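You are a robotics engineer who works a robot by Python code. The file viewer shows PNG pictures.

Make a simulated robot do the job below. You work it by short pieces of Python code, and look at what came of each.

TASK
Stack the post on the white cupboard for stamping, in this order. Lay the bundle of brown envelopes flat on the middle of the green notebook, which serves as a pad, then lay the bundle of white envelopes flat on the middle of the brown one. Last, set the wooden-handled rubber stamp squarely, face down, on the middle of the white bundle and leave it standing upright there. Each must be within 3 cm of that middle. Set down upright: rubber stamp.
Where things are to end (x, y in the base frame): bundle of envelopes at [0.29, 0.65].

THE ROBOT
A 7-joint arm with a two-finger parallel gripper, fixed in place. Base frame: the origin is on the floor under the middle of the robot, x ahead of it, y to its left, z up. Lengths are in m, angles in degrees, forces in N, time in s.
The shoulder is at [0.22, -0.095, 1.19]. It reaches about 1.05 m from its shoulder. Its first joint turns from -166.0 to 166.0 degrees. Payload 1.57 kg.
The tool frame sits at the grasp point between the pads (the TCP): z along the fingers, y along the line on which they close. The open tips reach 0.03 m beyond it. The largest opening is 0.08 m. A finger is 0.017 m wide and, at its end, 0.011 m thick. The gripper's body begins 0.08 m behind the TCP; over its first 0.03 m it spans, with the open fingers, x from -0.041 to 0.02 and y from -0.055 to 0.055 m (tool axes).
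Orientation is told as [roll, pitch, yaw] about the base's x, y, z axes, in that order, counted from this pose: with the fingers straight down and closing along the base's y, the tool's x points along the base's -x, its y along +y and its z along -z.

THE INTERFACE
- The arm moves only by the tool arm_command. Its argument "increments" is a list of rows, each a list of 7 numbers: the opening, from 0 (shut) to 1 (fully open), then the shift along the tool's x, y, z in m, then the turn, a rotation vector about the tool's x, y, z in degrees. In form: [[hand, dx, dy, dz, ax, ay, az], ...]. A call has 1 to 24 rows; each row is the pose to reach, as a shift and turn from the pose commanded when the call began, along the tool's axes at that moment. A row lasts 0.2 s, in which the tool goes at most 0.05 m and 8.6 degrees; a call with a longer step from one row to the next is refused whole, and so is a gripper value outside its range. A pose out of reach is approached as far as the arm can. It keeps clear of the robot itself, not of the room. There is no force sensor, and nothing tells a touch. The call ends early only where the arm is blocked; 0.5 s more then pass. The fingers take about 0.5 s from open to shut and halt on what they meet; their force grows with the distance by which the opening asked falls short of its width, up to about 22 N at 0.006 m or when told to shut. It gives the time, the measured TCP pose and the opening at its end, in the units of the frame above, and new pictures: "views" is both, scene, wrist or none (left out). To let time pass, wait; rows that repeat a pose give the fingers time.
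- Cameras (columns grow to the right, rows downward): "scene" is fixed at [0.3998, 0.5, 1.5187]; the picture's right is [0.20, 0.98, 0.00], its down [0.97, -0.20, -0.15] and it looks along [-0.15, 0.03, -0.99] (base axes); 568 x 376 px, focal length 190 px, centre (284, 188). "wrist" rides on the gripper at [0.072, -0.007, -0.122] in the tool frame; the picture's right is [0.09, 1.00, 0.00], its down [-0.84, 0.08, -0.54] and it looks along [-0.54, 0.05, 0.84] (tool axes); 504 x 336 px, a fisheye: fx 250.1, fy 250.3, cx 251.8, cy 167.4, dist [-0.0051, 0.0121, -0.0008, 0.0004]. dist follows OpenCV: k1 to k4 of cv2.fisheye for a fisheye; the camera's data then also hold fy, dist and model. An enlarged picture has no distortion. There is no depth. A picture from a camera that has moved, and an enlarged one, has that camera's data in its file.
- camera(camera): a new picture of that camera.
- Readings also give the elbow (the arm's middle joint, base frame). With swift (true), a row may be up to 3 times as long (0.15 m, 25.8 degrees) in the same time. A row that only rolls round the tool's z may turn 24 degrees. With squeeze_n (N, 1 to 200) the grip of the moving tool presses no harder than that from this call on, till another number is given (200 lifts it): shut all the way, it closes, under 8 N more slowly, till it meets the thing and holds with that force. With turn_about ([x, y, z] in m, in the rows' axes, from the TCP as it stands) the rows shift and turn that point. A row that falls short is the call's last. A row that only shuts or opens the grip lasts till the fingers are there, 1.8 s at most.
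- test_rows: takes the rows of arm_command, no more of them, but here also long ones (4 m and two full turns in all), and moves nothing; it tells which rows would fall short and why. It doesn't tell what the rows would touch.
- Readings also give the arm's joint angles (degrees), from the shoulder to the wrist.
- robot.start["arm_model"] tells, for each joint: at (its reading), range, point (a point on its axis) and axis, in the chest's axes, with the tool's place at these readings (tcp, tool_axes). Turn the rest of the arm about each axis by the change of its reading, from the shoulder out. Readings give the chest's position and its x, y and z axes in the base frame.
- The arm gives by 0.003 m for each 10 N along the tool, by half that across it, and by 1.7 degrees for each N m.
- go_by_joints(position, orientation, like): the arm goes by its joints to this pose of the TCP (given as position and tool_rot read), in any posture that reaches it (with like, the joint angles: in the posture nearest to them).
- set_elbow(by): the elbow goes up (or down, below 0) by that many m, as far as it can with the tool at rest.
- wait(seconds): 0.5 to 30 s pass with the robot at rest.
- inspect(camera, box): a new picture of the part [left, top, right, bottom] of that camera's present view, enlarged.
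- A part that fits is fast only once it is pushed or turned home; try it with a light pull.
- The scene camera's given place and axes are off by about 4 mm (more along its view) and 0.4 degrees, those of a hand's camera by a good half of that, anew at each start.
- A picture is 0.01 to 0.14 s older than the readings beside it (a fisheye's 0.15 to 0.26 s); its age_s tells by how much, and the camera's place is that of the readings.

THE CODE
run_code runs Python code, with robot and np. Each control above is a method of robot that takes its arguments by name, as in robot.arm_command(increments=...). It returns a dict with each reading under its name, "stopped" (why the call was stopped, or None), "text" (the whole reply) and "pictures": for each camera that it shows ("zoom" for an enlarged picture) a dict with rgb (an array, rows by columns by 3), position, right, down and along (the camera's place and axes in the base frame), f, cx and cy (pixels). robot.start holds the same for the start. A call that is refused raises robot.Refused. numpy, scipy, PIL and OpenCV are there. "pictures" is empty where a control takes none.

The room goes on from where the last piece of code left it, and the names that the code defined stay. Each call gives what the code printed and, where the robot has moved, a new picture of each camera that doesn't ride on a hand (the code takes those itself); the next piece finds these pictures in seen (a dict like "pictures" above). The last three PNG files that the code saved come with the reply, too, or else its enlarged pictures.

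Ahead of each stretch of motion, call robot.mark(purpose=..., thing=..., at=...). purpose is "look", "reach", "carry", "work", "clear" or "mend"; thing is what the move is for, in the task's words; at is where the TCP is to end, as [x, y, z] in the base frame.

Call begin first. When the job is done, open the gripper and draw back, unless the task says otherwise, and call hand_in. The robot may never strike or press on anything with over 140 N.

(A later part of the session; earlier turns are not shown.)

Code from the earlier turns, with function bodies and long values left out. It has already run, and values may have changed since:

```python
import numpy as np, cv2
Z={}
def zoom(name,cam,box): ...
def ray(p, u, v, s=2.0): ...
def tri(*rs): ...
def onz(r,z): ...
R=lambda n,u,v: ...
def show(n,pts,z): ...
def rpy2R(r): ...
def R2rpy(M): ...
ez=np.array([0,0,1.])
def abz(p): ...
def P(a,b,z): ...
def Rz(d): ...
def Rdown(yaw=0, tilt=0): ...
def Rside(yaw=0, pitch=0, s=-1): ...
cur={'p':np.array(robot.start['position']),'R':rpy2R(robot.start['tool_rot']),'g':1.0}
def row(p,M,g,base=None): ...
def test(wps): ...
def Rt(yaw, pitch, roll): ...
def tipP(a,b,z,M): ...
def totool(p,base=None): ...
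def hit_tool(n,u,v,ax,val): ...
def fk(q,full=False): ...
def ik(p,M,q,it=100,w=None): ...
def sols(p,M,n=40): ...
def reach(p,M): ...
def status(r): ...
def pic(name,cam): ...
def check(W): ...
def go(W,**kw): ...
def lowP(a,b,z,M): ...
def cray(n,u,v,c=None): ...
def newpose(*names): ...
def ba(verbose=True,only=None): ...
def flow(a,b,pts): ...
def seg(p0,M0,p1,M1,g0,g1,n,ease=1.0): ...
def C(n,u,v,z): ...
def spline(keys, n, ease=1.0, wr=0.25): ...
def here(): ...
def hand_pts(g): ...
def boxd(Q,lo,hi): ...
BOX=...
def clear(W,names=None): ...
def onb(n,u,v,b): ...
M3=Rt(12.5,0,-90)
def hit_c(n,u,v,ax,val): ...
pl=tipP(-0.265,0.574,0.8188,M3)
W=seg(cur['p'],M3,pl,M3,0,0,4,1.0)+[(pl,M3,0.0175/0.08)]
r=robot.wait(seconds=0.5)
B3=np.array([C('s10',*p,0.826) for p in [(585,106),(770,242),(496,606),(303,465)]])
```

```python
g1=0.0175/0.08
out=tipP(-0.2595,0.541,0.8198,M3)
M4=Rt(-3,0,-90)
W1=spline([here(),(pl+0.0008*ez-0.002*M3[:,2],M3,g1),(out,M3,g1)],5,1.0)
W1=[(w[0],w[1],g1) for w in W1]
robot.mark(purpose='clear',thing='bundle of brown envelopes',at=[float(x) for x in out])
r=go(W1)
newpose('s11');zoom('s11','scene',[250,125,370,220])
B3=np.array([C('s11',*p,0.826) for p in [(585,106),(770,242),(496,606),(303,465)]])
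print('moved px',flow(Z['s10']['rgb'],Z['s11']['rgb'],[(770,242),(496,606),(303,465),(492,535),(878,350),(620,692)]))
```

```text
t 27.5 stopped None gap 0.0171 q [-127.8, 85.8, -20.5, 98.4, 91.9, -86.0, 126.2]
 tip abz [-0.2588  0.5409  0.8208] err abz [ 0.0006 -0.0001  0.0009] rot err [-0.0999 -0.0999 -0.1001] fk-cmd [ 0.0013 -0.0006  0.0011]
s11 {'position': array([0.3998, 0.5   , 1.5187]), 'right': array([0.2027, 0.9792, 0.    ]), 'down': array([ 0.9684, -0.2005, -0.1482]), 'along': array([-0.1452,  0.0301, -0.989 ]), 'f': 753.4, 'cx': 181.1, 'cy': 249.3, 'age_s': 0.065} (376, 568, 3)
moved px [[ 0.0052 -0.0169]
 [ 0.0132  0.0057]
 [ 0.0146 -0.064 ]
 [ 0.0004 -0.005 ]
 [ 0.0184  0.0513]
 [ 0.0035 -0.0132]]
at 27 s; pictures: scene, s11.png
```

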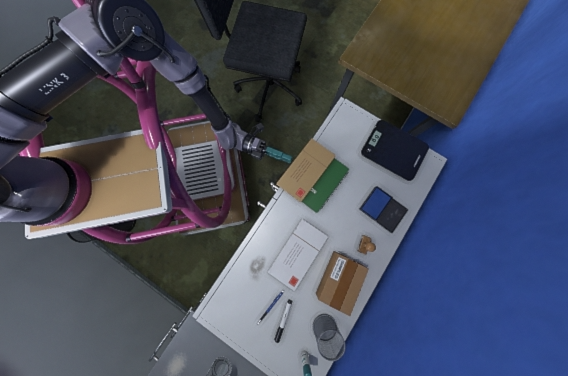

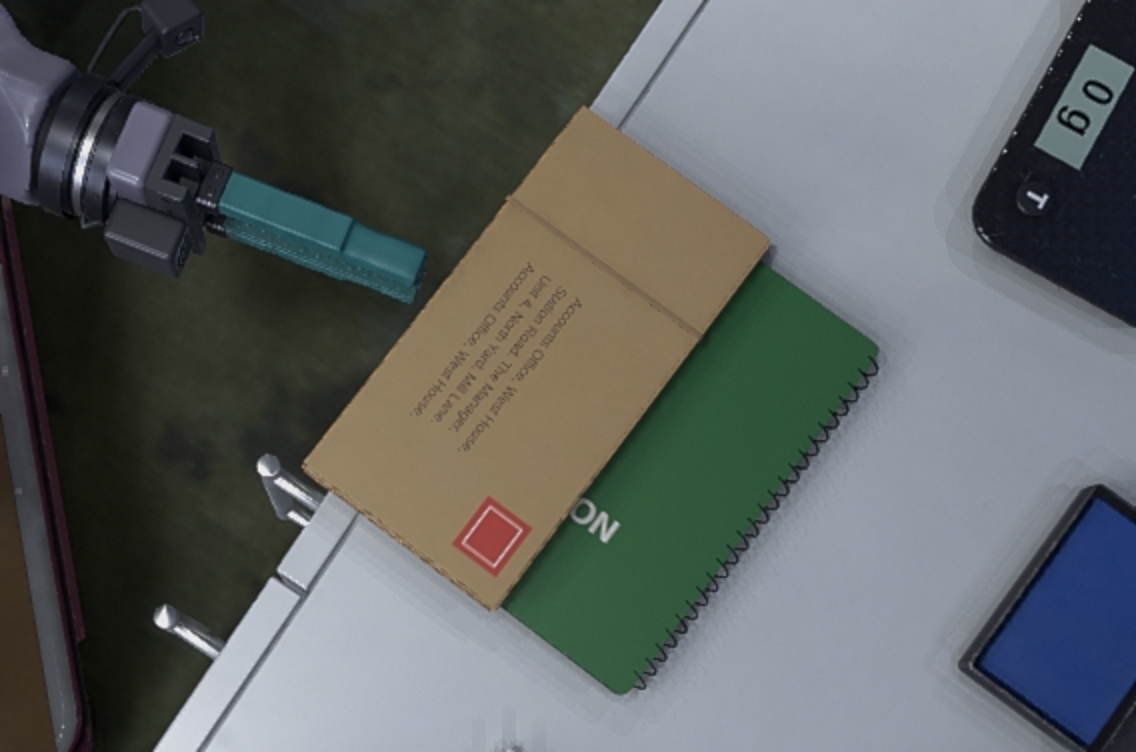

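```python
c0=tipP(-0.2632,0.547,0.8255,M4);c1=tipP(-0.2613,0.583,0.8255,M4)
W=seg(cur['p'],M3,c0,M4,0,0,4,0.7)+seg(c0,M4,c1,M4,0,0,5,0.9)
t=test(W);print(check(W),t);clear(W,['cup','note','handles'])
if 'every row' in t:
    robot.mark(purpose='work',thing='bundle of brown envelopes',at=[float(x) for x in tipP(-0.2601,0.607,0.8255,M4)])
    r=go(W)
    newpose('s12','w12a');zoom('s12','scene',[250,125,370,220]);zoom('w12a','wrist',[170,50,330,210])
    print('moved px',flow(Z['s10']['rgb'],Z['s12']['rgb'],[(878,350),(620,692)]))
```

```text
(9, [np.float64(0.010324749791912674), np.float64(4.892187500000008)]) every row is in reach
cup [20 20 21 21 19 17 17 16 14]
note [38 37 36 35 31 22 12  5  4]
handles [81 88 95 99 96 89 81 75 72]
t 29.5 stopped None gap 0.0 q [-122.2, 85.6, -17.3, 85.3, 106.5, -84.9, 108.1]
 tip abz [-0.2614  0.5826  0.8279] err abz [-0.0002 -0.0004  0.0024] rot err [ 0.0003 -0.1    -0.3   ] fk-cmd [ 0.0008 -0.0014  0.0023]
s12 {'position': array([0.3998, 0.5   , 1.5187]), 'right': array([0.2027, 0.9792, 0.    ]), 'down': array([ 0.9684, -0.2005, -0.1482]), 'along': array([-0.1452,  0.0301, -0.989 ]), 'f': 753.4, 'cx': 181.1, 'cy': 249.3, 'age_s': 0.113} (376, 568, 3)
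w12a {'position': array([0.0716, 0.5484, 0.8198]), 'right': array([-0.0626,  0.0718,  0.9955]), 'down': array([ 0.1461, -0.986 ,  0.0802]), 'along': array([0.9873, 0.1504, 0.0511]), 'f': 700.9, 'cx': 257.7, 'cy': 374.5, 'age_s': 0.211} (504, 504, 3)
moved px [[-0.0168  0.0298]
 [ 0.0095 -0.0011]]
at 30 s; pictures: scene, s12.png, w12a.png
```

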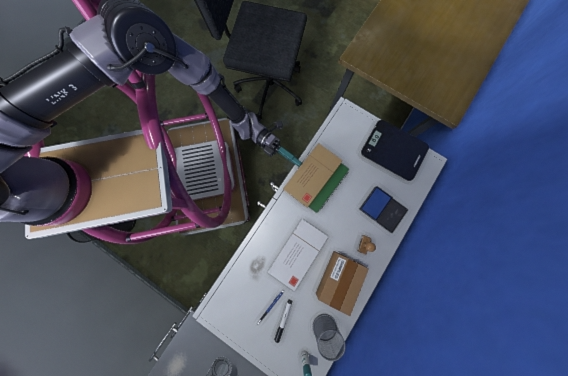

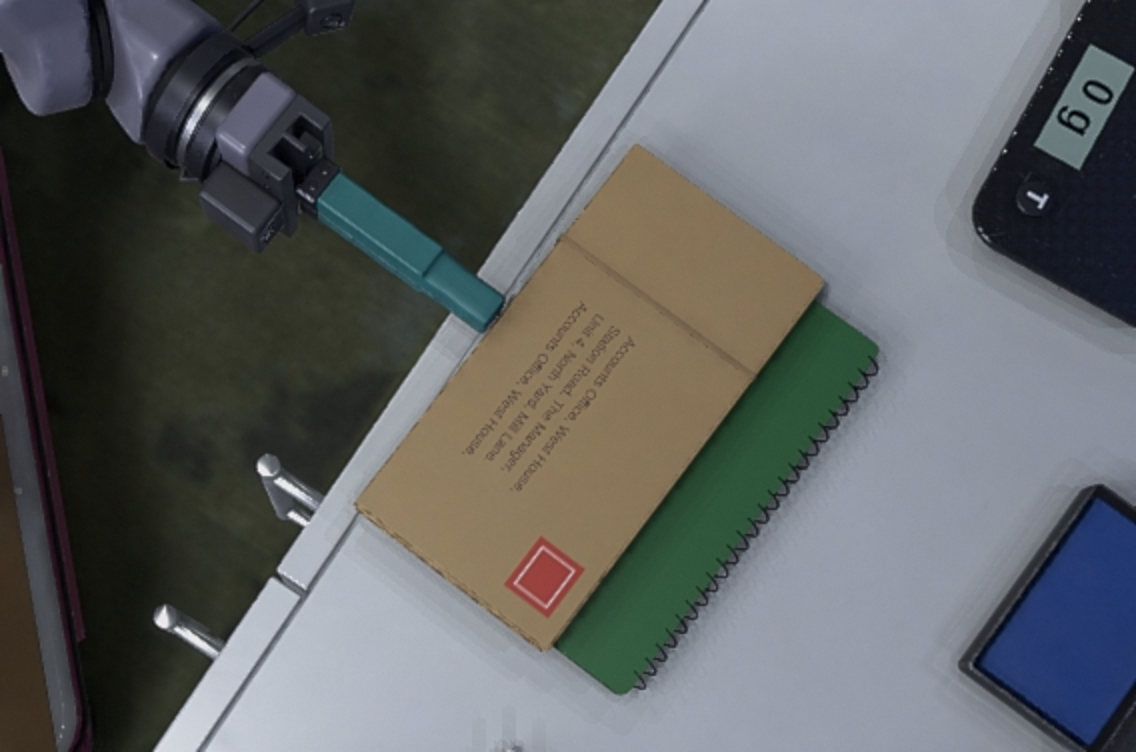

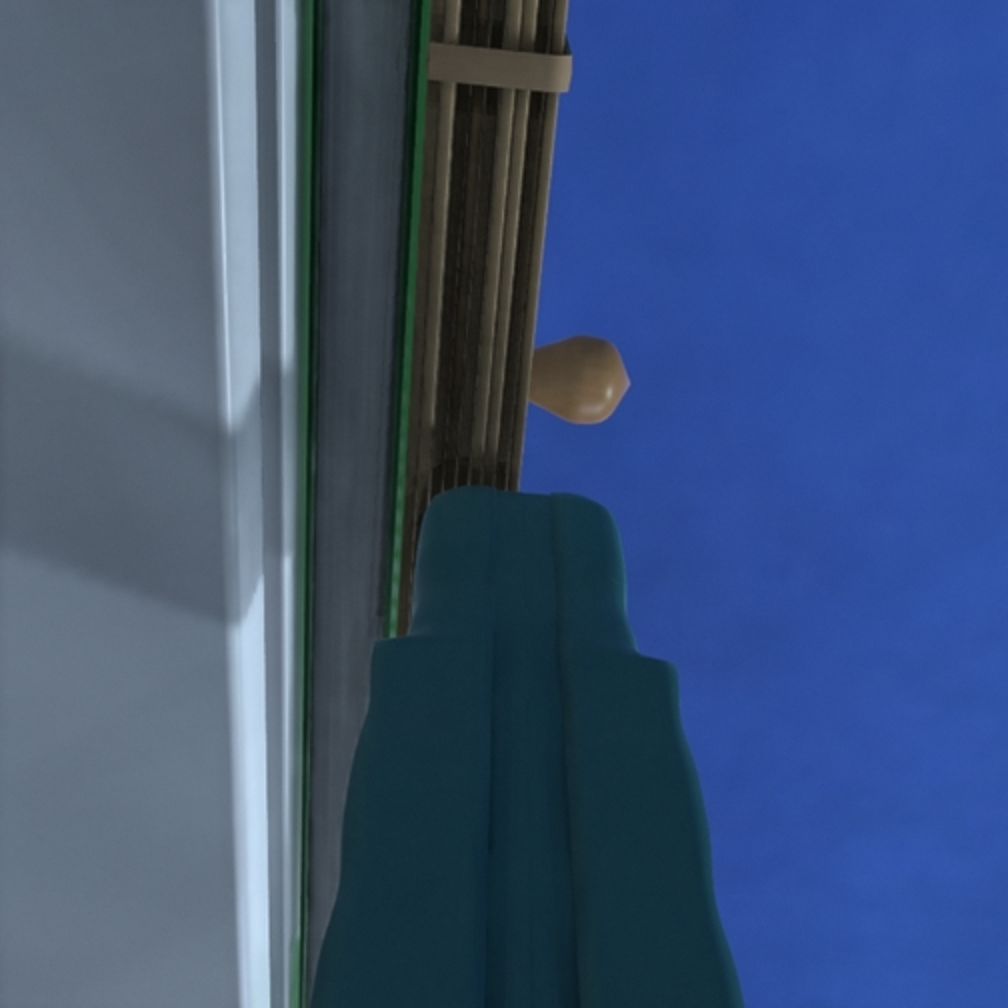

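```python
B4=np.array([C('s12',*p,0.826) for p in [(637,144),(825,283),(547,648),(356,505)]]);print(B4,B4.mean(0))
c2=tipP(-0.2601,0.6055,0.8255,M4)
W=seg(cur['p'],M4,c2,M4,0,0,4,1.0)
robot.mark(purpose='work',thing='bundle of brown envelopes',at=[float(x) for x in c2])
r=go(W)
newpose('s13');zoom('s13','scene',[250,125,370,220])
print('moved px',flow(Z['s10']['rgb'],Z['s13']['rgb'],[(878,350),(620,692)]))
zoom('s13w','scene',[235,200,385,320])
print('stamp top',[abz(tri(cray('w12a',630,383),cray('s_stamp',u,v))[0]) for u,v in [(640,412),(650,416)]],tri(cray('w12a',630,383),cray('s_stamp',645,414))[1])
```

```text
[[-0.3709  0.5906  0.826 ]
 [-0.3628  0.7011  0.826 ]
 [-0.1455  0.6864  0.826 ]
 [-0.151   0.5773  0.826 ]] [-0.2576  0.6388  0.826 ]
t 30.7 stopped None gap 0.0 q [-120.2, 86.1, -17.9, 83.6, 104.4, -83.5, 107.1]
 tip abz [-0.2583  0.6051  0.8257] err abz [ 0.0017 -0.0004  0.0003] rot err [ 0.1003 -0.1003 -0.2999] fk-cmd [ 0.0011 -0.0013  0.0016]
s13 {'position': array([0.3998, 0.5   , 1.5187]), 'right': array([0.2027, 0.9792, 0.    ]), 'down': array([ 0.9684, -0.2005, -0.1482]), 'along': array([-0.1452,  0.0301, -0.989 ]), 'f': 753.4, 'cx': 181.1, 'cy': 249.3, 'age_s': 0.112} (376, 568, 3)
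moved px [[-0.0386 -0.766 ]
 [-0.0943  0.0405]]
s13w {'position': array([0.3998, 0.5   , 1.5187]), 'right': array([0.2027, 0.9792, 0.    ]), 'down': array([ 0.9684, -0.2005, -0.1482]), 'along': array([-0.1452,  0.0301, -0.989 ]), 'f': 596.4, 'cx': 202.5, 'cy': -37.6, 'age_s': 0.112} (376, 568, 3)
stamp top [array([-0.1503,  0.9276,  0.8748]), array([-0.1502,  0.9293,  0.8751])] [0.002122426319894441, 0.002122426319894615]
at 31 s; pictures: scene, s13.png, s13w.png
```

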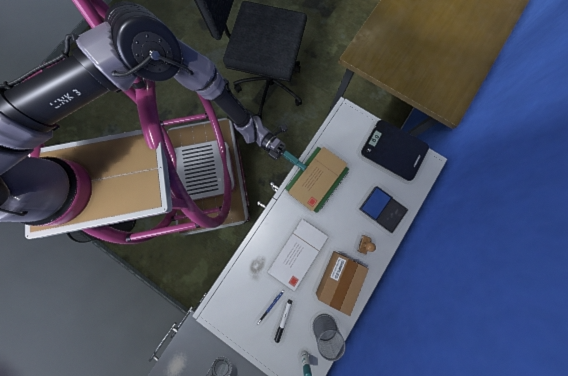

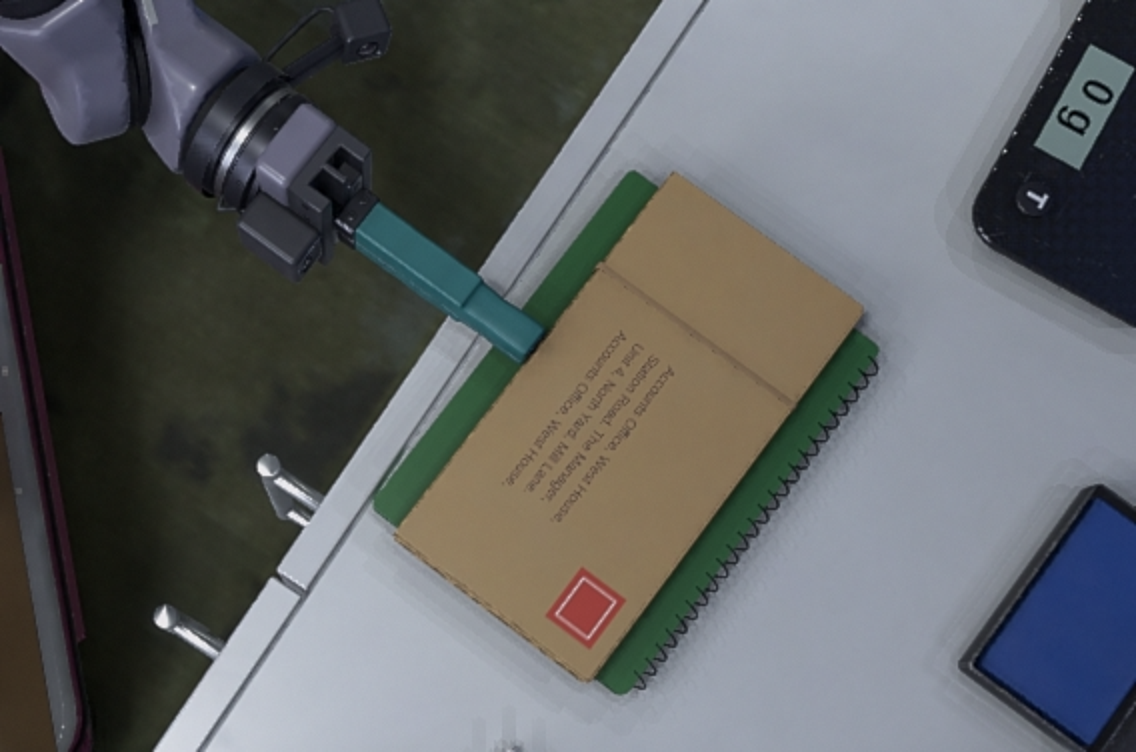

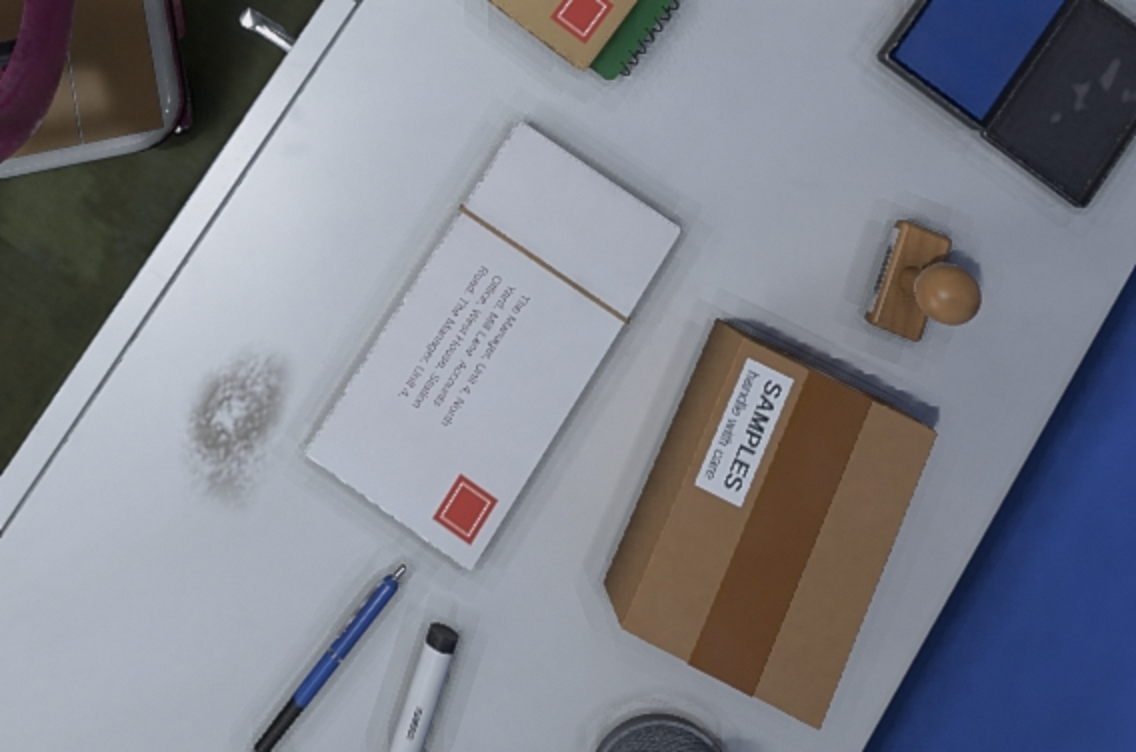

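```python
B5=np.array([C('s13',*p,0.826) for p in [(674,171),(865,312),(590,680),(394,533)]]);print(B5,B5.mean(0),P(*B5.mean(0)))
N5=np.array([C('s13',*p,0.812) for p in [(632,167),(882,347),(623,698),(371,506)]]);print(N5,N5.mean(0))
W5=np.array([C('s_white',*p,0.8115) for p in [(568,42),(808,204),(493,714),(247,541)]]);print(W5,W5.mean(0))
print('parcel',[C('s13w',*p,0.7995) for p in [(717,320),(605,585)]],[C('s13w',*p,0.86) for p in [(745,335),(622,626),(937,433),(820,730)]],'pen',C('s13w',404,565,0.805))
qc=np.array(cur['r']['joint angles'])
def follow(keys,q,n=8):
    out=[]
    for i in range(len(keys)-1):
        for w in seg(keys[i][0],keys[i][1],keys[i+1][0],keys[i+1][1],0,0,n,0):
            q,e=ik(w[0],w[1],q)
        out.append((np.round(q),round(float(e),4)))
    return out
for pit in (45,50,55,60):
  for yw,aa in((-10,0.0),(0,0.0),(-20,0.0)):
    Mw=Rt(0,pit,0);Mp=Rt(yw,0,-90);gW=tipP(aa,0.556,0.806,Mp);preW=gW-0.04*Mp[:,2]
    Mi=Rt(-2,20,-50);Mj=Rt(yw/2,25,-42)
    keys=[here(),(tipP(-0.255,0.585,0.845,M4),M4,0),(tipP(-0.12,0.66,0.90,Mi),Mi,0.5),(lowP(0.012,0.825,0.85,Mw),Mw,1),(lowP(0.012,0.825,0.803,Mw),Mw,1),(lowP(aa,0.65,0.803,Mw),Mw,1),(lowP(aa,0.652,0.83,Mw),Mw,1),(tipP(aa,0.58,0.875,Mj),Mj,.6),(preW+0.03*ez,Mp,.5),(preW,Mp,.5),(gW,Mp,.5),(gW+0.06*ez,Mp,0)]
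    print(pit,yw,test(keys[1:]))
    if yw==-10: print(*follow(keys,qc)[2:],sep='\n')
```

```text
[[-0.3694  0.6125  0.826 ]
 [-0.3614  0.724   0.826 ]
 [-0.1443  0.7105  0.826 ]
 [-0.1501  0.5992  0.826 ]] [-0.2563  0.6615  0.826 ] [0.2922 0.6465 0.826 ]
[[-0.3657  0.594   0.812 ]
 [-0.357   0.7415  0.812 ]
 [-0.1474  0.7292  0.812 ]
 [-0.1562  0.5823  0.812 ]] [-0.2566  0.6617  0.812 ]
[[-0.0987  0.6978  0.8115]
 [-0.0992  0.8076  0.8115]
 [ 0.1211  0.8095  0.8115]
 [ 0.1225  0.6999  0.8115]] [0.0114 0.7537 0.8115]
parcel [array([-0.0684,  0.8551,  0.7995]), array([0.0886, 0.8792, 0.7995])] [array([-0.0707,  0.8529,  0.86  ]), array([0.0866, 0.8765, 0.86  ]), array([-0.0851,  0.9618,  0.86  ]), array([0.0715, 0.9856, 0.86  ])] pen [0.1418 0.7789 0.805 ]
45 -10 would fall short: row 8, 9 (row 8: the arm would meet the robot's body; short by 0.065 m and 41.0 degrees; another posture of the arm reaches the last pose)
(array([-68.,  61.,  -4.,  94.,  43., -25., 170.]), 0.0)
(array([-67.,  66.,  -2.,  91.,  42., -28., 172.]), 0.0)
(array([-51.,  65.,  26., 119.,  54., -67., 172.]), 0.0002)
(array([-51.,  61.,  27., 120.,  55., -65., 170.]), 0.0)
(array([ -73.,   62.,   15.,  132.,   73., -100.,  168.]), 0.0)
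(array([-100.,   82.,    1.,  120.,  112., -125.,  154.]), 0.0)
(array([-100.,   86.,    1.,  116.,  112., -125.,  154.]), 0.0)
(array([ -95.,   86.,    0.,  114.,  106., -124.,  151.]), 0.0)
(array([ -95.,   78.,    0.,  122.,  106., -124.,  150.]), 0.0001)
45 0 would fall short: row 8, 9, 10, 11 (row 8: the arm would meet the robot's body; short by 0.083 m and 53.0 degrees; no clear posture reaches the last pose from here; it does with the tool turned by [11.0, -11.0, 0.0] degrees about the base axes)
45 -20 every row is in reach
50 -10 would fall short: row 8, 9 (row 8: the arm would meet the robot's body; short by 0.065 m and 41.0 degrees; another posture of the arm reaches the last pose)
(array([-69.,  60.,  -6.,  92.,  49., -15., 160.]), 0.0)
(array([-67.,  65.,  -3.,  89.,  47., -19., 162.]), 0.0)
(array([-59.,  60.,  17., 118.,  52., -52., 172.]), 0.0002)
(array([-59.,  56.,  17., 119.,  54., -50., 170.]), 0.0)
(array([-83.,  61.,   5., 132.,  71., -92., 171.]), 0.0)
(array([-107.,   83.,   -5.,  120.,  109., -113.,  150.]), 0.0)
(array([-107.,   87.,   -4.,  116.,  110., -113.,  150.]), 0.0)
(array([-103.,   86.,   -6.,  114.,  104., -113.,  148.]), 0.0)
(array([-103.,   78.,   -6.,  122.,  103., -113.,  148.]), 0.0001)
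50 0 would fall short: row 8, 9, 10, 11 (row 8: the arm would meet the robot's body; short by 0.084 m and 54.0 degrees; no clear posture reaches the last pose from here; it does with the tool turned by [11.0, -11.0, 0.0] degrees about the base axes)
50 -20 every row is in reach
55 -10 would fall short: row 8, 9 (row 8: the arm would meet the robot's body; short by 0.065 m and 41.0 degrees; another posture of the arm reaches the last pose)
(array([-74.,  61., -14.,  89.,  59.,  -2., 148.]), 0.0)
(array([-70.,  66.,  -9.,  86.,  57.,  -8., 149.]), 0.0)
(array([-64.,  57.,  10., 116.,  51., -39., 170.]), 0.0)
(array([-64.,  54.,   9., 117.,  52., -36., 168.]), 0.0)
(array([-84.,  61.,   3., 132.,  71., -90., 172.]), 0.0002)
(array([-109.,   83.,   -6.,  120.,  109., -112.,  150.]), 0.0)
(array([-109.,   87.,   -5.,  116.,  109., -112.,  150.]), 0.0)
(array([-104.,   86.,   -7.,  114.,  104., -111.,  148.]), 0.0)
(array([-104.,   78.,   -8.,  122.,  103., -111.,  147.]), 0.0001)
55 0 would fall short: row 8, 9, 10, 11 (row 8: the arm would meet the robot's body; short by 0.083 m and 53.0 degrees; no clear posture reaches the last pose from here; it does with the tool turned by [11.0, -11.0, 0.0] degrees about the base axes)
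55 -20 every row is in reach
60 -10 would fall short: row 8, 9 (row 8: the arm would meet the robot's body; short by 0.066 m and 41.0 degrees; another posture of the arm reaches the last pose)
(array([-84.,  66., -33.,  85.,  66.,  17., 141.]), 0.0)
(array([-81.,  69., -28.,  83.,  71.,  12., 138.]), 0.0001)
(array([-59.,  57.,  15., 114.,  59., -34., 156.]), 0.0)
(array([-60.,  54.,  14., 115.,  61., -31., 153.]), 0.0)
(array([-84.,  61.,   3., 132.,  71., -90., 172.]), 0.0002)
(array([-109.,   83.,   -6.,  120.,  109., -112.,  150.]), 0.0)
(array([-109.,   87.,   -5.,  116.,  109., -112.,  150.]), 0.0)
(array([-104.,   86.,   -7.,  114.,  104., -111.,  148.]), 0.0)
(array([-104.,   78.,   -8.,  122.,  103., -111.,  147.]), 0.0001)
60 0 would fall short: row 8, 9, 10, 11 (row 8: the arm would meet the robot's body; short by 0.084 m and 54.0 degrees; no clear posture reaches the last pose from here; it does with the tool turned by [11.0, -11.0, 0.0] degrees about the base axes)
60 -20 every row is in reach
at 31 s; pictures: scene
```

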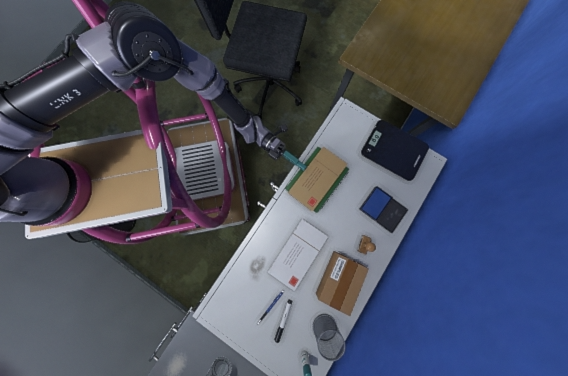

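```python
BOX['brown']=([-0.369,0.6,0.812],[-0.144,0.724,0.826])
BOX['white']=([-0.099,0.698,0.799],[0.122,0.809,0.8115])
BOX['parcel']=([-0.085,0.853,0.799],[0.09,0.99,0.865])
BOX['stamp']=([-0.185,0.9,0.799],[-0.115,0.95,0.876])
BOX['cup']=([-0.605,0.559,0],[0.39,1.04,0.7995])
Mw=Rt(0,52,0);Mi=Rt(-2,24,-48)
keys=[here(),(tipP(-0.258,0.592,0.835,M4),M4,0),(tipP(-0.225,0.60,0.875,Rt(-3,8,-80)),Rt(-3,8,-80),0.1),(tipP(-0.10,0.70,0.895,Mi),Mi,0.6),(lowP(0.005,0.815,0.85,Rt(0,50,-4)),Rt(0,50,-4),1),(lowP(0.0114,0.823,0.825,Mw),Mw,1),(lowP(0.0114,0.823,0.803,Mw),Mw,1)]
W=spline(keys,24,0.8)
print(check(W),test(W));clear(W,['cup','brown','white','parcel','stamp'])
for aa,yw in((0.0,-14),(0.0,-16),(0.0,-18),(-0.015,-12),(-0.015,-14),(-0.015,-16)):
    Mp=Rt(yw,0,-90);gW=tipP(aa,0.556,0.806,Mp);preW=gW-0.04*Mp[:,2];Mj=Rt(-10,25,-42);Mq=Rt(yw-3,0,-90)
    ks=keys[1:]+[(lowP(aa,0.65,0.803,Mw),Mw,1),(lowP(aa,0.652,0.83,Mw),Mw,1),(tipP(aa,0.58,0.875,Mj),Mj,.6),(preW+0.03*ez,Mp,.5),(preW,Mp,.5),(gW,Mp,.5),(gW+0.06*ez,Mp,0),(tipP(-0.255,0.582,0.86,Mq),Mq,0),(tipP(-0.255,0.582,0.832,Mq),Mq,0),(tipP(-0.265,0.55,0.832,Mq),Mq,0)]
    print(aa,yw,test(ks))
```

```text
(24, [np.float64(0.029206011925878225), np.float64(7.010797339047232)]) every row is in reach
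cup [18 26 37 49 58 61 63 65 67 67 67 66 66 64 63 61 59 56 53 50 44 31 16  4]
brown [  5   8  16  25  32  35  37  39  40  41  43  48  56  64  73  85  94 104
 114 122 128 123 115 110]
white [184 183 180 174 166 156 141 123 104  84  68  58  54  52  51  49  47  44
  41  38  33  23  15  14]
parcel [307 307 303 296 286 275 259 239 216 192 171 151 133 114  94  76  59  45
  33  25  20  17  17  17]
stamp [313 314 312 307 302 295 284 269 251 232 212 195 181 169 153 139 126 115
 108 103 100  99  99  99]
0.0 -14 every row is in reach
0.0 -16 every row is in reach
0.0 -18 every row is in reach
-0.015 -12 every row is in reach
-0.015 -14 every row is in reach
-0.015 -16 every row is in reach
at 31 s; pictures: scene
```

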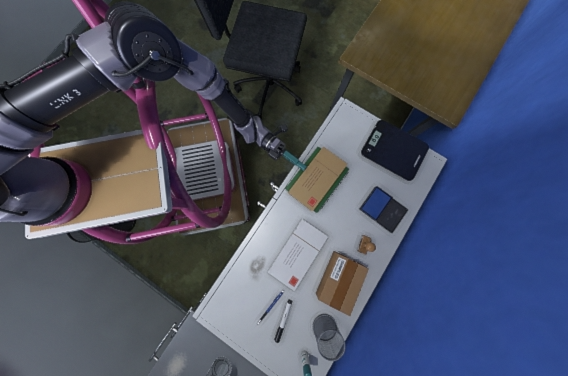

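```python
W=spline(keys,24,1.0);t=test(W);print(check(W),t)
assert 'every row' in t and check(W)[1][1]<8.5
robot.mark(purpose='reach',thing='bundle of white envelopes',at=[float(x) for x in W[-1][0]])
r=go(W)
newpose('w14','s14')
pic('w14','wrist');zoom('s14','scene',[235,200,385,320])
```

```text
(24, [np.float64(0.031091595712073268), np.float64(7.496991300521869)]) every row is in reach
t 35.8 stopped None gap 0.0799 q [-65.2, 64.8, -1.2, 88.7, 55.5, -17.2, 151.2]
 tip abz [0.0126 0.8299 0.8086] err abz [0.0012 0.0002 0.0004] rot err [-0.0843 -0.1998  0.2369] fk-cmd [ 0.0016 -0.0008  0.0021]
s14 {'position': array([0.3998, 0.5   , 1.5187]), 'right': array([0.2027, 0.9792, 0.    ]), 'down': array([ 0.9684, -0.2005, -0.1482]), 'along': array([-0.1452,  0.0301, -0.989 ]), 'f': 596.4, 'cx': 202.5, 'cy': -37.6, 'age_s': 0.073} (376, 568, 3)
at 36 s; pictures: scene, w14.png, s14.png
```

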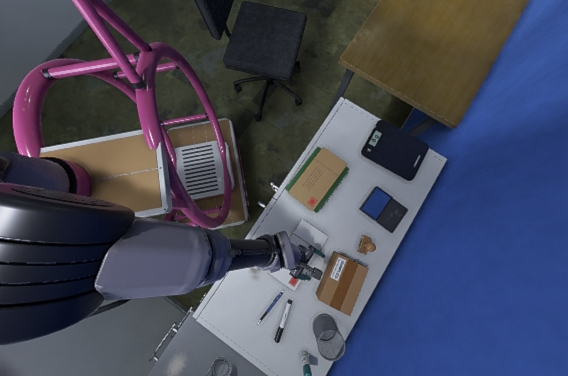

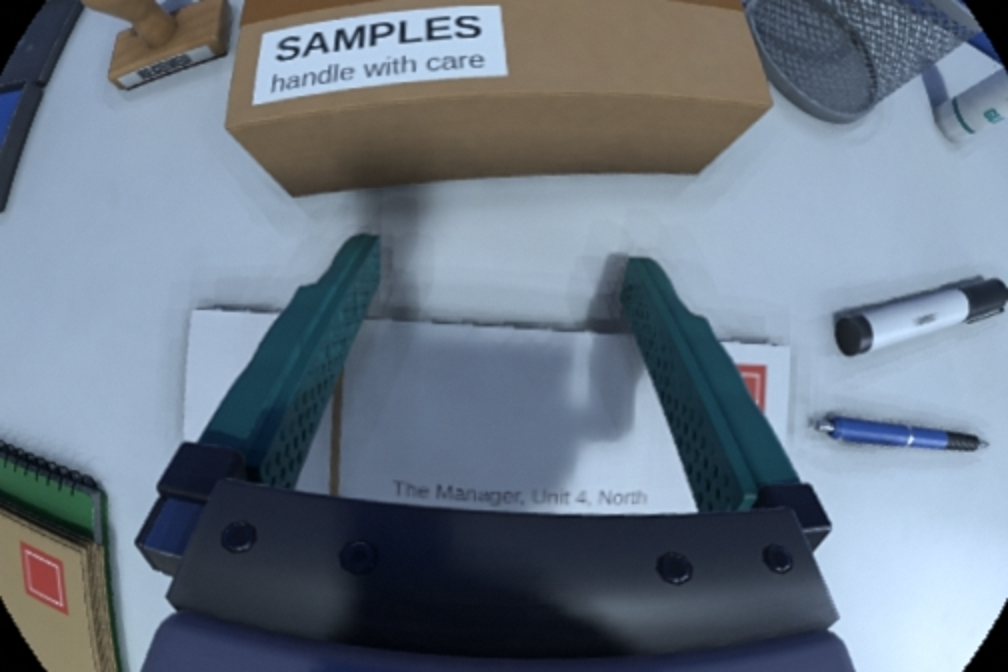

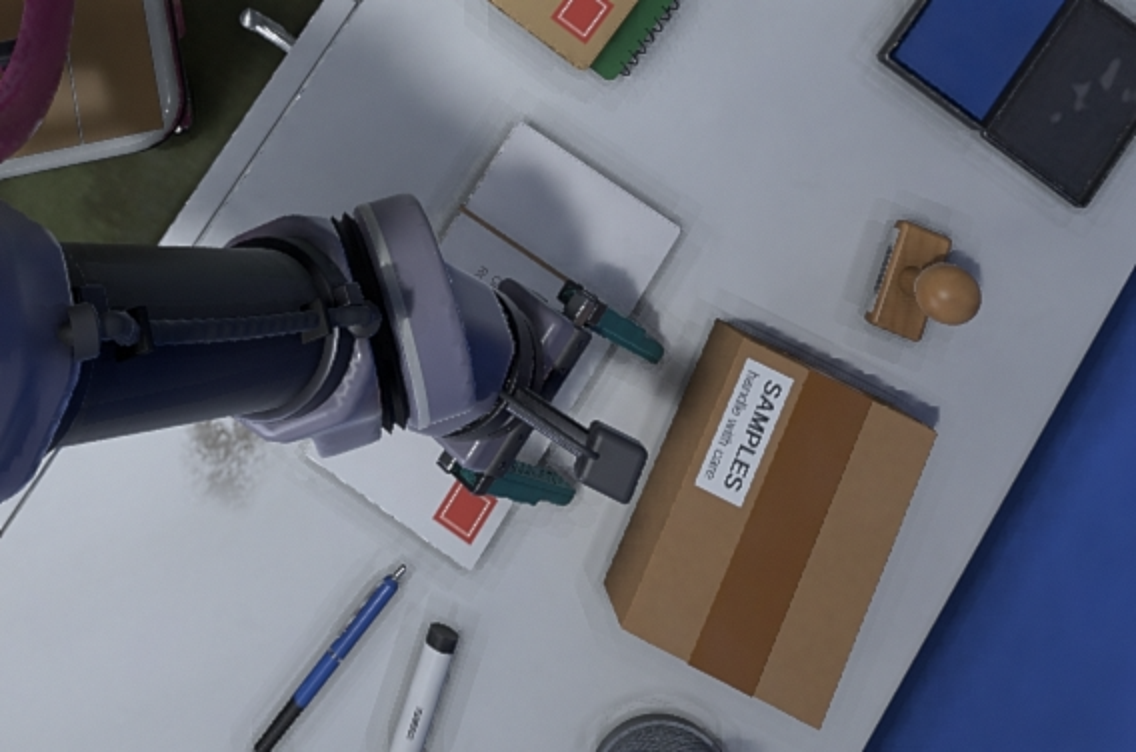

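```python
newpose('w14a');zoom('w14a','wrist',[35,0,125,60])
print('door',[C('s13w',*p,0.798) for p in [(0,475),(160,240),(322,0)]],'top',[C('s13w',*p,0.7995) for p in [(0,537),(180,266),(360,0)]])
print('white by hand cam',[C('w14',*p,0.8115) for p in [(192,310),(789,346)]])
pb_=lowP(-0.004,0.6505,0.803,Mw)
W=seg(cur['p'],Mw,pb_,Mw,1,1,15,0.9)
t=test(W);print(check(W),t)
assert 'every row' in t
robot.mark(purpose='work',thing='bundle of white envelopes',at=[float(x) for x in pb_])
r=go(W)
newpose('w15','s15')
pic('w15','wrist');zoom('s15','scene',[200,175,350,295])
```

```text
w14a {'position': array([0.5714, 0.5538, 0.9741]), 'right': array([ 0.7467, -0.6627,  0.0565]), 'down': array([-0.6578, -0.7484, -0.0847]), 'along': array([ 0.0984,  0.026 , -0.9948]), 'f': 561.2, 'cx': 839.2, 'cy': 717.5, 'age_s': 0.238} (504, 504, 3)
door [array([0.2338, 0.5627, 0.798 ]), array([0.0766, 0.5618, 0.798 ]), array([-0.0924,  0.5601,  0.798 ])] top [array([0.2597, 0.5829, 0.7995]), array([0.0817, 0.5802, 0.7995]), array([-0.1052,  0.5792,  0.7995])]
white by hand cam [array([-0.0963,  0.8081,  0.8115]), array([0.1162, 0.8117, 0.8115])]
(15, [np.float64(0.016718227274530113), np.float64(1.7235149046020214e-14)]) every row is in reach
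t 39.3 stopped None gap 0.0799 q [-52.0, 61.5, 25.2, 116.8, 57.4, -53.9, 163.0]
 tip abz [-0.0045  0.6567  0.8085] err abz [-0.0007 -0.0004  0.0003] rot err [-0.223  -0.1001  0.1576] fk-cmd [ 0.0003 -0.0014  0.0018]
s15 {'position': array([0.3998, 0.5   , 1.5187]), 'right': array([0.2027, 0.9792, 0.    ]), 'down': array([ 0.9684, -0.2005, -0.1482]), 'along': array([-0.1452,  0.0301, -0.989 ]), 'f': 596.4, 'cx': 312.2, 'cy': 40.7, 'age_s': 0.12} (376, 568, 3)
at 39 s; pictures: scene, w14a.png, w15.png, s15.png
```

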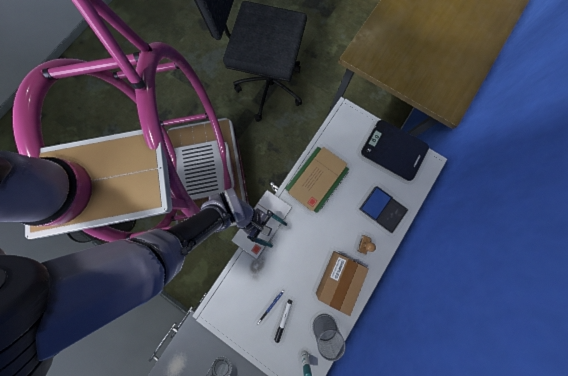

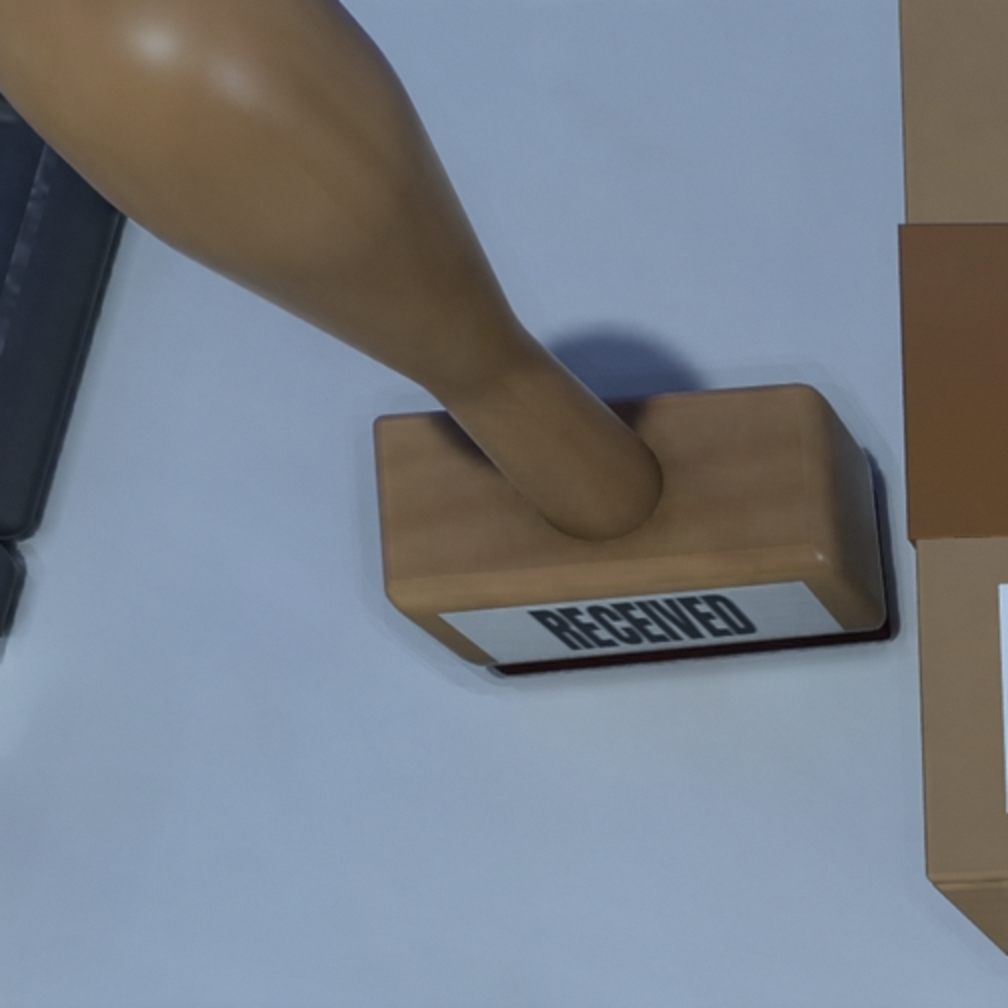

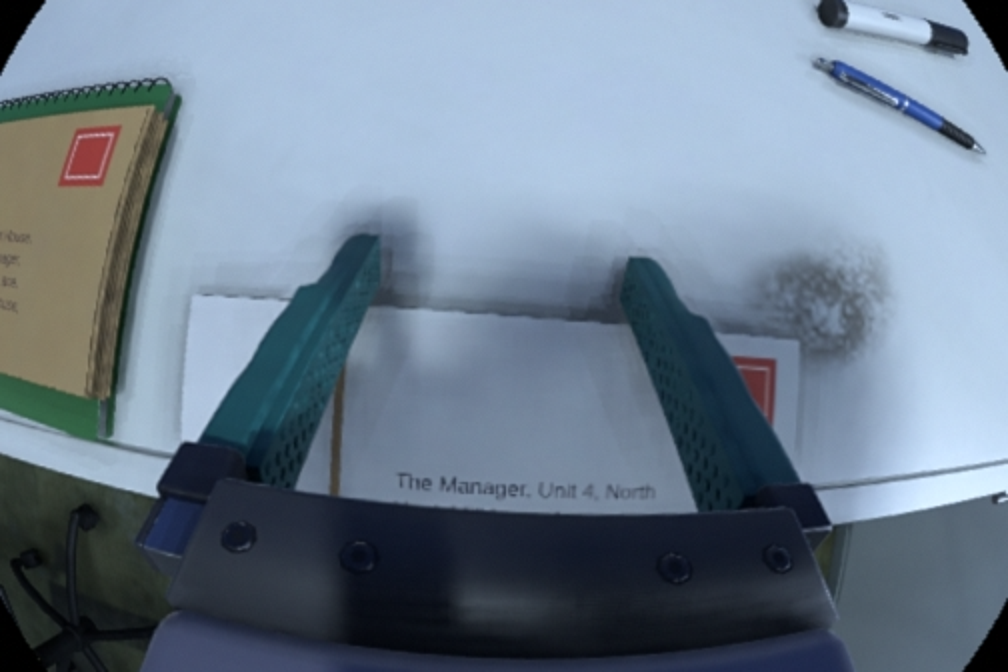

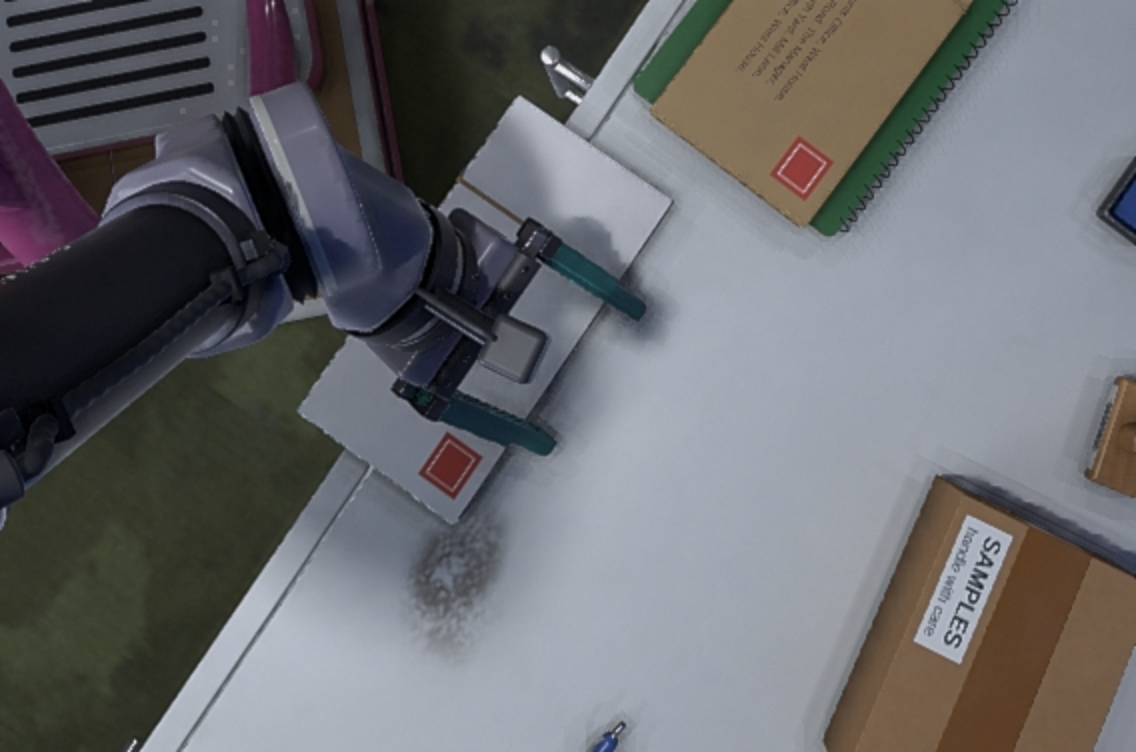

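```python
W6=np.array([C('s15',*p,0.8115) for p in [(519,95),(672,201),(454,523),(298,411)]]);print(W6,W6.mean(0))
print('hand cam',[C('w15',*p,0.8115) for p in [(191,296),(799,341)]])
print('door',[C('s15',*p,0.798) for p in [(566,123),(344,450),(140,750)]],'top',[C('s15',*p,0.7995) for p in [(590,139),(372,466),(180,750)]])
print('handle',[abz(tri(cray('s_note',68,426),cray('w_fl',800,467))[0]),abz(tri(cray('s9',165,616),cray('w_fl',635,590))[0])])
BOX['white']=([-0.114,0.533,0.7995],[0.108,0.645,0.8115]);BOX['cup']=([-0.605,0.561,0],[0.39,1.04,0.7995])
for yw in(-12,-14,-16):
    Mp=Rt(yw,0,-90);gW=tipP(-0.001,0.556,0.806,Mp);preW=gW-0.04*Mp[:,2];Mj=Rt(-10,27,-42)
    keys=[here(),(lowP(-0.004,0.654,0.826,Mw),Mw,1),(tipP(-0.004,0.575,0.872,Mj),Mj,0.6),(preW+0.034*ez,Rt(yw,4,-84),0.5),(preW,Mp,0.5)]
    W=spline(keys,23,1.0)
    print(yw,check(W),test(W+[(gW,Mp,0.5)]))
clear(W,['cup','white','brown','handles'])
```

```text
[[-0.1148  0.5295  0.8115]
 [-0.1137  0.64    0.8115]
 [ 0.1066  0.639   0.8115]
 [ 0.1066  0.5292  0.8115]] [-0.0038  0.5844  0.8115]
hand cam [array([-0.113 ,  0.6404,  0.8115]), array([0.1056, 0.6414, 0.8115])]
door [array([-0.1175,  0.5608,  0.798 ]), array([0.1128, 0.5625, 0.798 ]), array([0.3095, 0.5637, 0.798 ])] top [array([-0.1176,  0.5785,  0.7995]), array([0.1105, 0.5814, 0.7995]), array([0.296 , 0.5825, 0.7995])]
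handle [array([-0.1511,  0.5223,  0.7528]), array([-0.0581,  0.523 ,  0.752 ])]
-12 (23, [np.float64(0.017582874092550854), np.float64(8.18960649774874)]) every row is in reach
-14 (23, [np.float64(0.017542425004930435), np.float64(8.152008836071175)]) every row is in reach
-16 (23, [np.float64(0.017511528920800507), np.float64(8.114128131988886)]) every row is in reach
cup [ 8 20 28 33 37 41 43 45 45 46 46 45 44 44 46 46 45 44 42 42 41 41 41]
white [ 6 11 19 22 25 29 31 33 33 34 34 32 28 23 19 17 15 14 14 13 14 17 19]
brown [ 85  87  89  91  93  96 100 103 106 109 114 118 123 128 133 138 142 144
 146 147 148 148 147]
handles [101 111 116 117 116 112 106  98  92  88  87  85  82  78  73  68  61  54
  47  38  30  26  25]
at 39 s; pictures: scene
```

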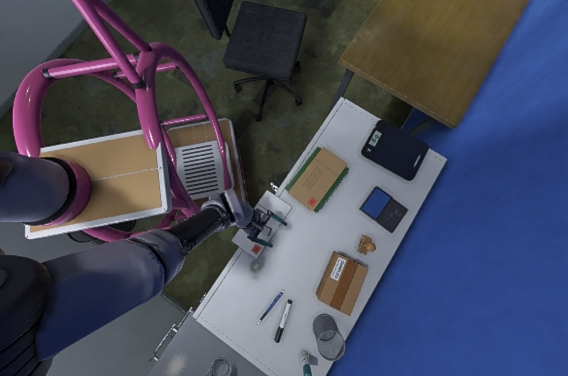

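```python
BOX['white']=([-0.115,0.529,0.7995],[0.107,0.641,0.8115])
Mp=Rt(-14,0,-90);gW=tipP(-0.001,0.551,0.806,Mp);preW=gW-0.04*Mp[:,2];Mj=Rt(-10,27,-42)
keys=[here(),(lowP(-0.004,0.654,0.826,Mw),Mw,1),(tipP(-0.004,0.572,0.873,Mj),Mj,0.6),(preW+0.036*ez,Rt(-14,4,-84),0.5),(preW,Mp,0.5)]
W=spline(keys,23,1.0)
t=test(W+[(gW,Mp,0.5)]);print(check(W),t);clear(W,['white'])
assert 'every row' in t
robot.mark(purpose='reach',thing='bundle of white envelopes',at=[float(x) for x in gW])
r=go(W)
newpose('w16a','s16')
zoom('w16a','wrist',[170,50,330,210]);zoom('s16','scene',[200,175,350,295])
```

```text
(23, [np.float64(0.0180747879957578), np.float64(8.146353816002387)]) every row is in reach
white [10 15 21 24 26 29 32 33 34 35 35 33 30 25 20 19 17 16 16 15 16 19 20]
t 44.7 stopped None gap 0.0402 q [-104.2, 85.7, -0.2, 114.3, 114.3, -117.5, 148.8]
 tip abz [-0.0099  0.5128  0.8056] err abz [ 0.0006  0.0007 -0.0005] rot err [-0.2    -0.2    -0.0003] fk-cmd [ 0.0005 -0.0004  0.0011]
w16a {'position': array([0.1912, 0.3513, 0.8007]), 'right': array([-0.0488,  0.078 ,  0.9958]), 'down': array([-0.0459, -0.9961,  0.0759]), 'along': array([ 0.9977, -0.042 ,  0.0522]), 'f': 700.9, 'cx': 257.7, 'cy': 374.5, 'age_s': 0.229} (504, 504, 3)
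s16 {'position': array([0.3998, 0.5   , 1.5187]), 'right': array([0.2027, 0.9792, 0.    ]), 'down': array([ 0.9684, -0.2005, -0.1482]), 'along': array([-0.1452,  0.0301, -0.989 ]), 'f': 596.4, 'cx': 312.2, 'cy': 40.7, 'age_s': 0.097} (376, 568, 3)
at 45 s; pictures: scene, w16a.png, s16.png
```

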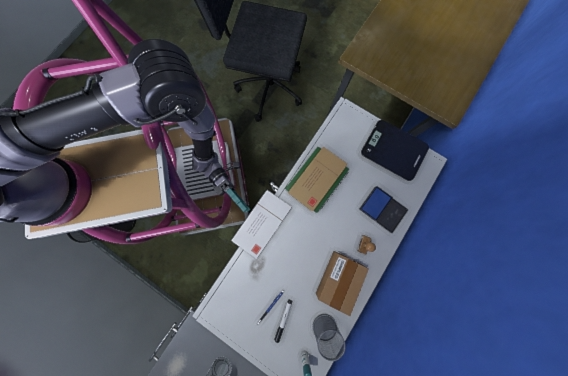

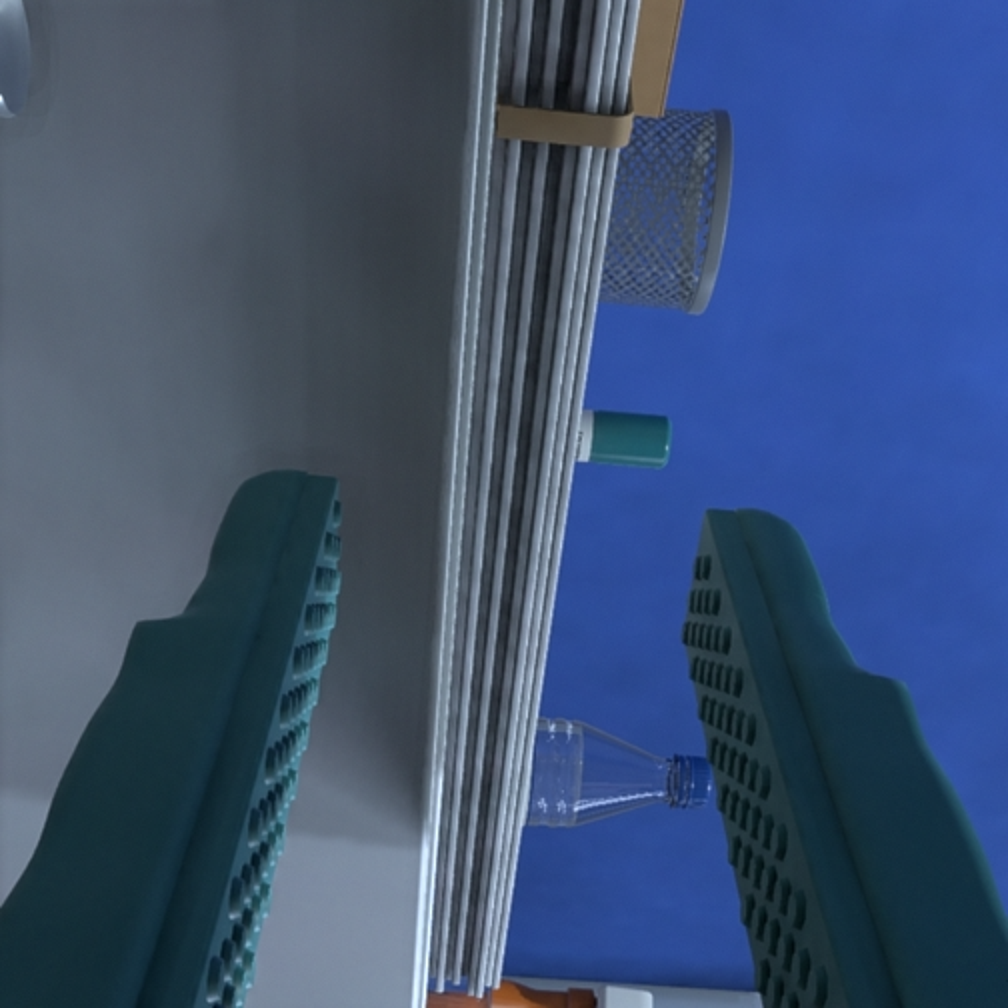

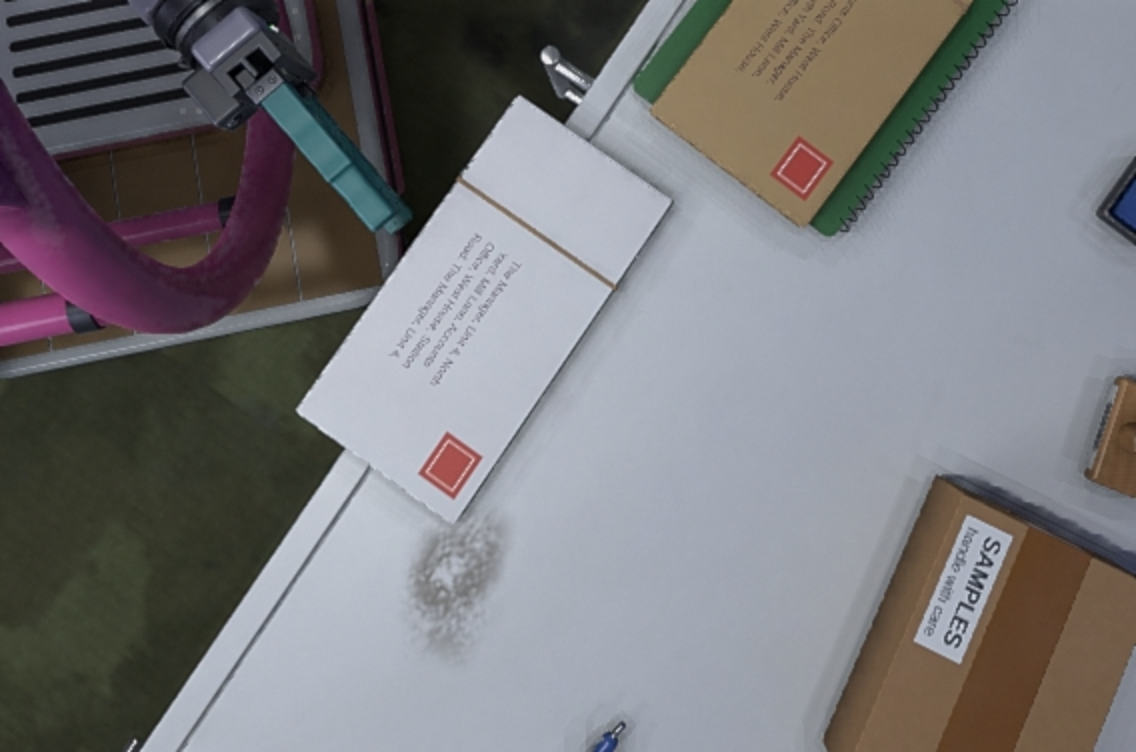

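```python
bo=[onb('w16a',*p,0.53) for p in [(497,160),(468,480),(431,980)]];to=[onb('w16a',*p,0.53) for p in [(618,160),(572,480),(502,980)]]
print(bo,to)
print('door top',[onb('w16a',*p,0.5625) for p in [(480,160),(452,480),(420,980)]])
zm=(bo[1][2]+to[1][2])/2;print(zm)
assert abs(zm-0.806)<0.003
gW=tipP(-0.001,0.551,zm+0.0002,Mp)
W=seg(cur['p'],Mp,gW,Mp,0.5,0.36,6,1.0)+[(gW,Mp,0.0)]
t=test(W);print(check(W),t);assert 'every row' in t
robot.mark(purpose='reach',thing='bundle of white envelopes',at=[float(x) for x in gW])
r=go(W)
newpose('w17a','s17')
zoom('w17a','wrist',[170,50,330,210]);zoom('s17','scene',[200,175,350,295])
```

```text
[array([-0.0487,  0.53  ,  0.8002]), array([-0.0082,  0.53  ,  0.7998]), array([0.103 , 0.53  , 0.8002])] [array([-0.0499,  0.53  ,  0.8127]), array([-0.0095,  0.53  ,  0.8127]), array([0.1015, 0.53  , 0.8131])]
door top [array([-0.0339,  0.5625,  0.7982]), array([0.0158, 0.5625, 0.7974]), array([0.1521, 0.5625, 0.7979])]
0.8062680004814349
(7, [np.float64(0.009630288708431075), np.float64(1.3242872865826053e-14)]) every row is in reach
t 46.9 stopped None gap 0.0133 q [-99.5, 85.0, -1.5, 113.2, 108.7, -117.0, 146.7]
 tip abz [-0.001   0.5505  0.808 ] err abz [-0.     -0.0005  0.0015] rot err [ 0.  -0.   0.1] fk-cmd [ 0.0011 -0.001   0.0025]
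w17a {'position': array([0.2242, 0.3721, 0.8029]), 'right': array([-0.048 ,  0.0803,  0.9956]), 'down': array([-0.0419, -0.9961,  0.0783]), 'along': array([ 0.9979, -0.038 ,  0.0512]), 'f': 700.9, 'cx': 257.7, 'cy': 374.5, 'age_s': 0.226} (504, 504, 3)
s17 {'position': array([0.3998, 0.5   , 1.5187]), 'right': array([0.2027, 0.9792, 0.    ]), 'down': array([ 0.9684, -0.2005, -0.1482]), 'along': array([-0.1452,  0.0301, -0.989 ]), 'f': 596.4, 'cx': 312.2, 'cy': 40.7, 'age_s': 0.095} (376, 568, 3)
at 47 s; pictures: scene, w17a.png, s17.png
```

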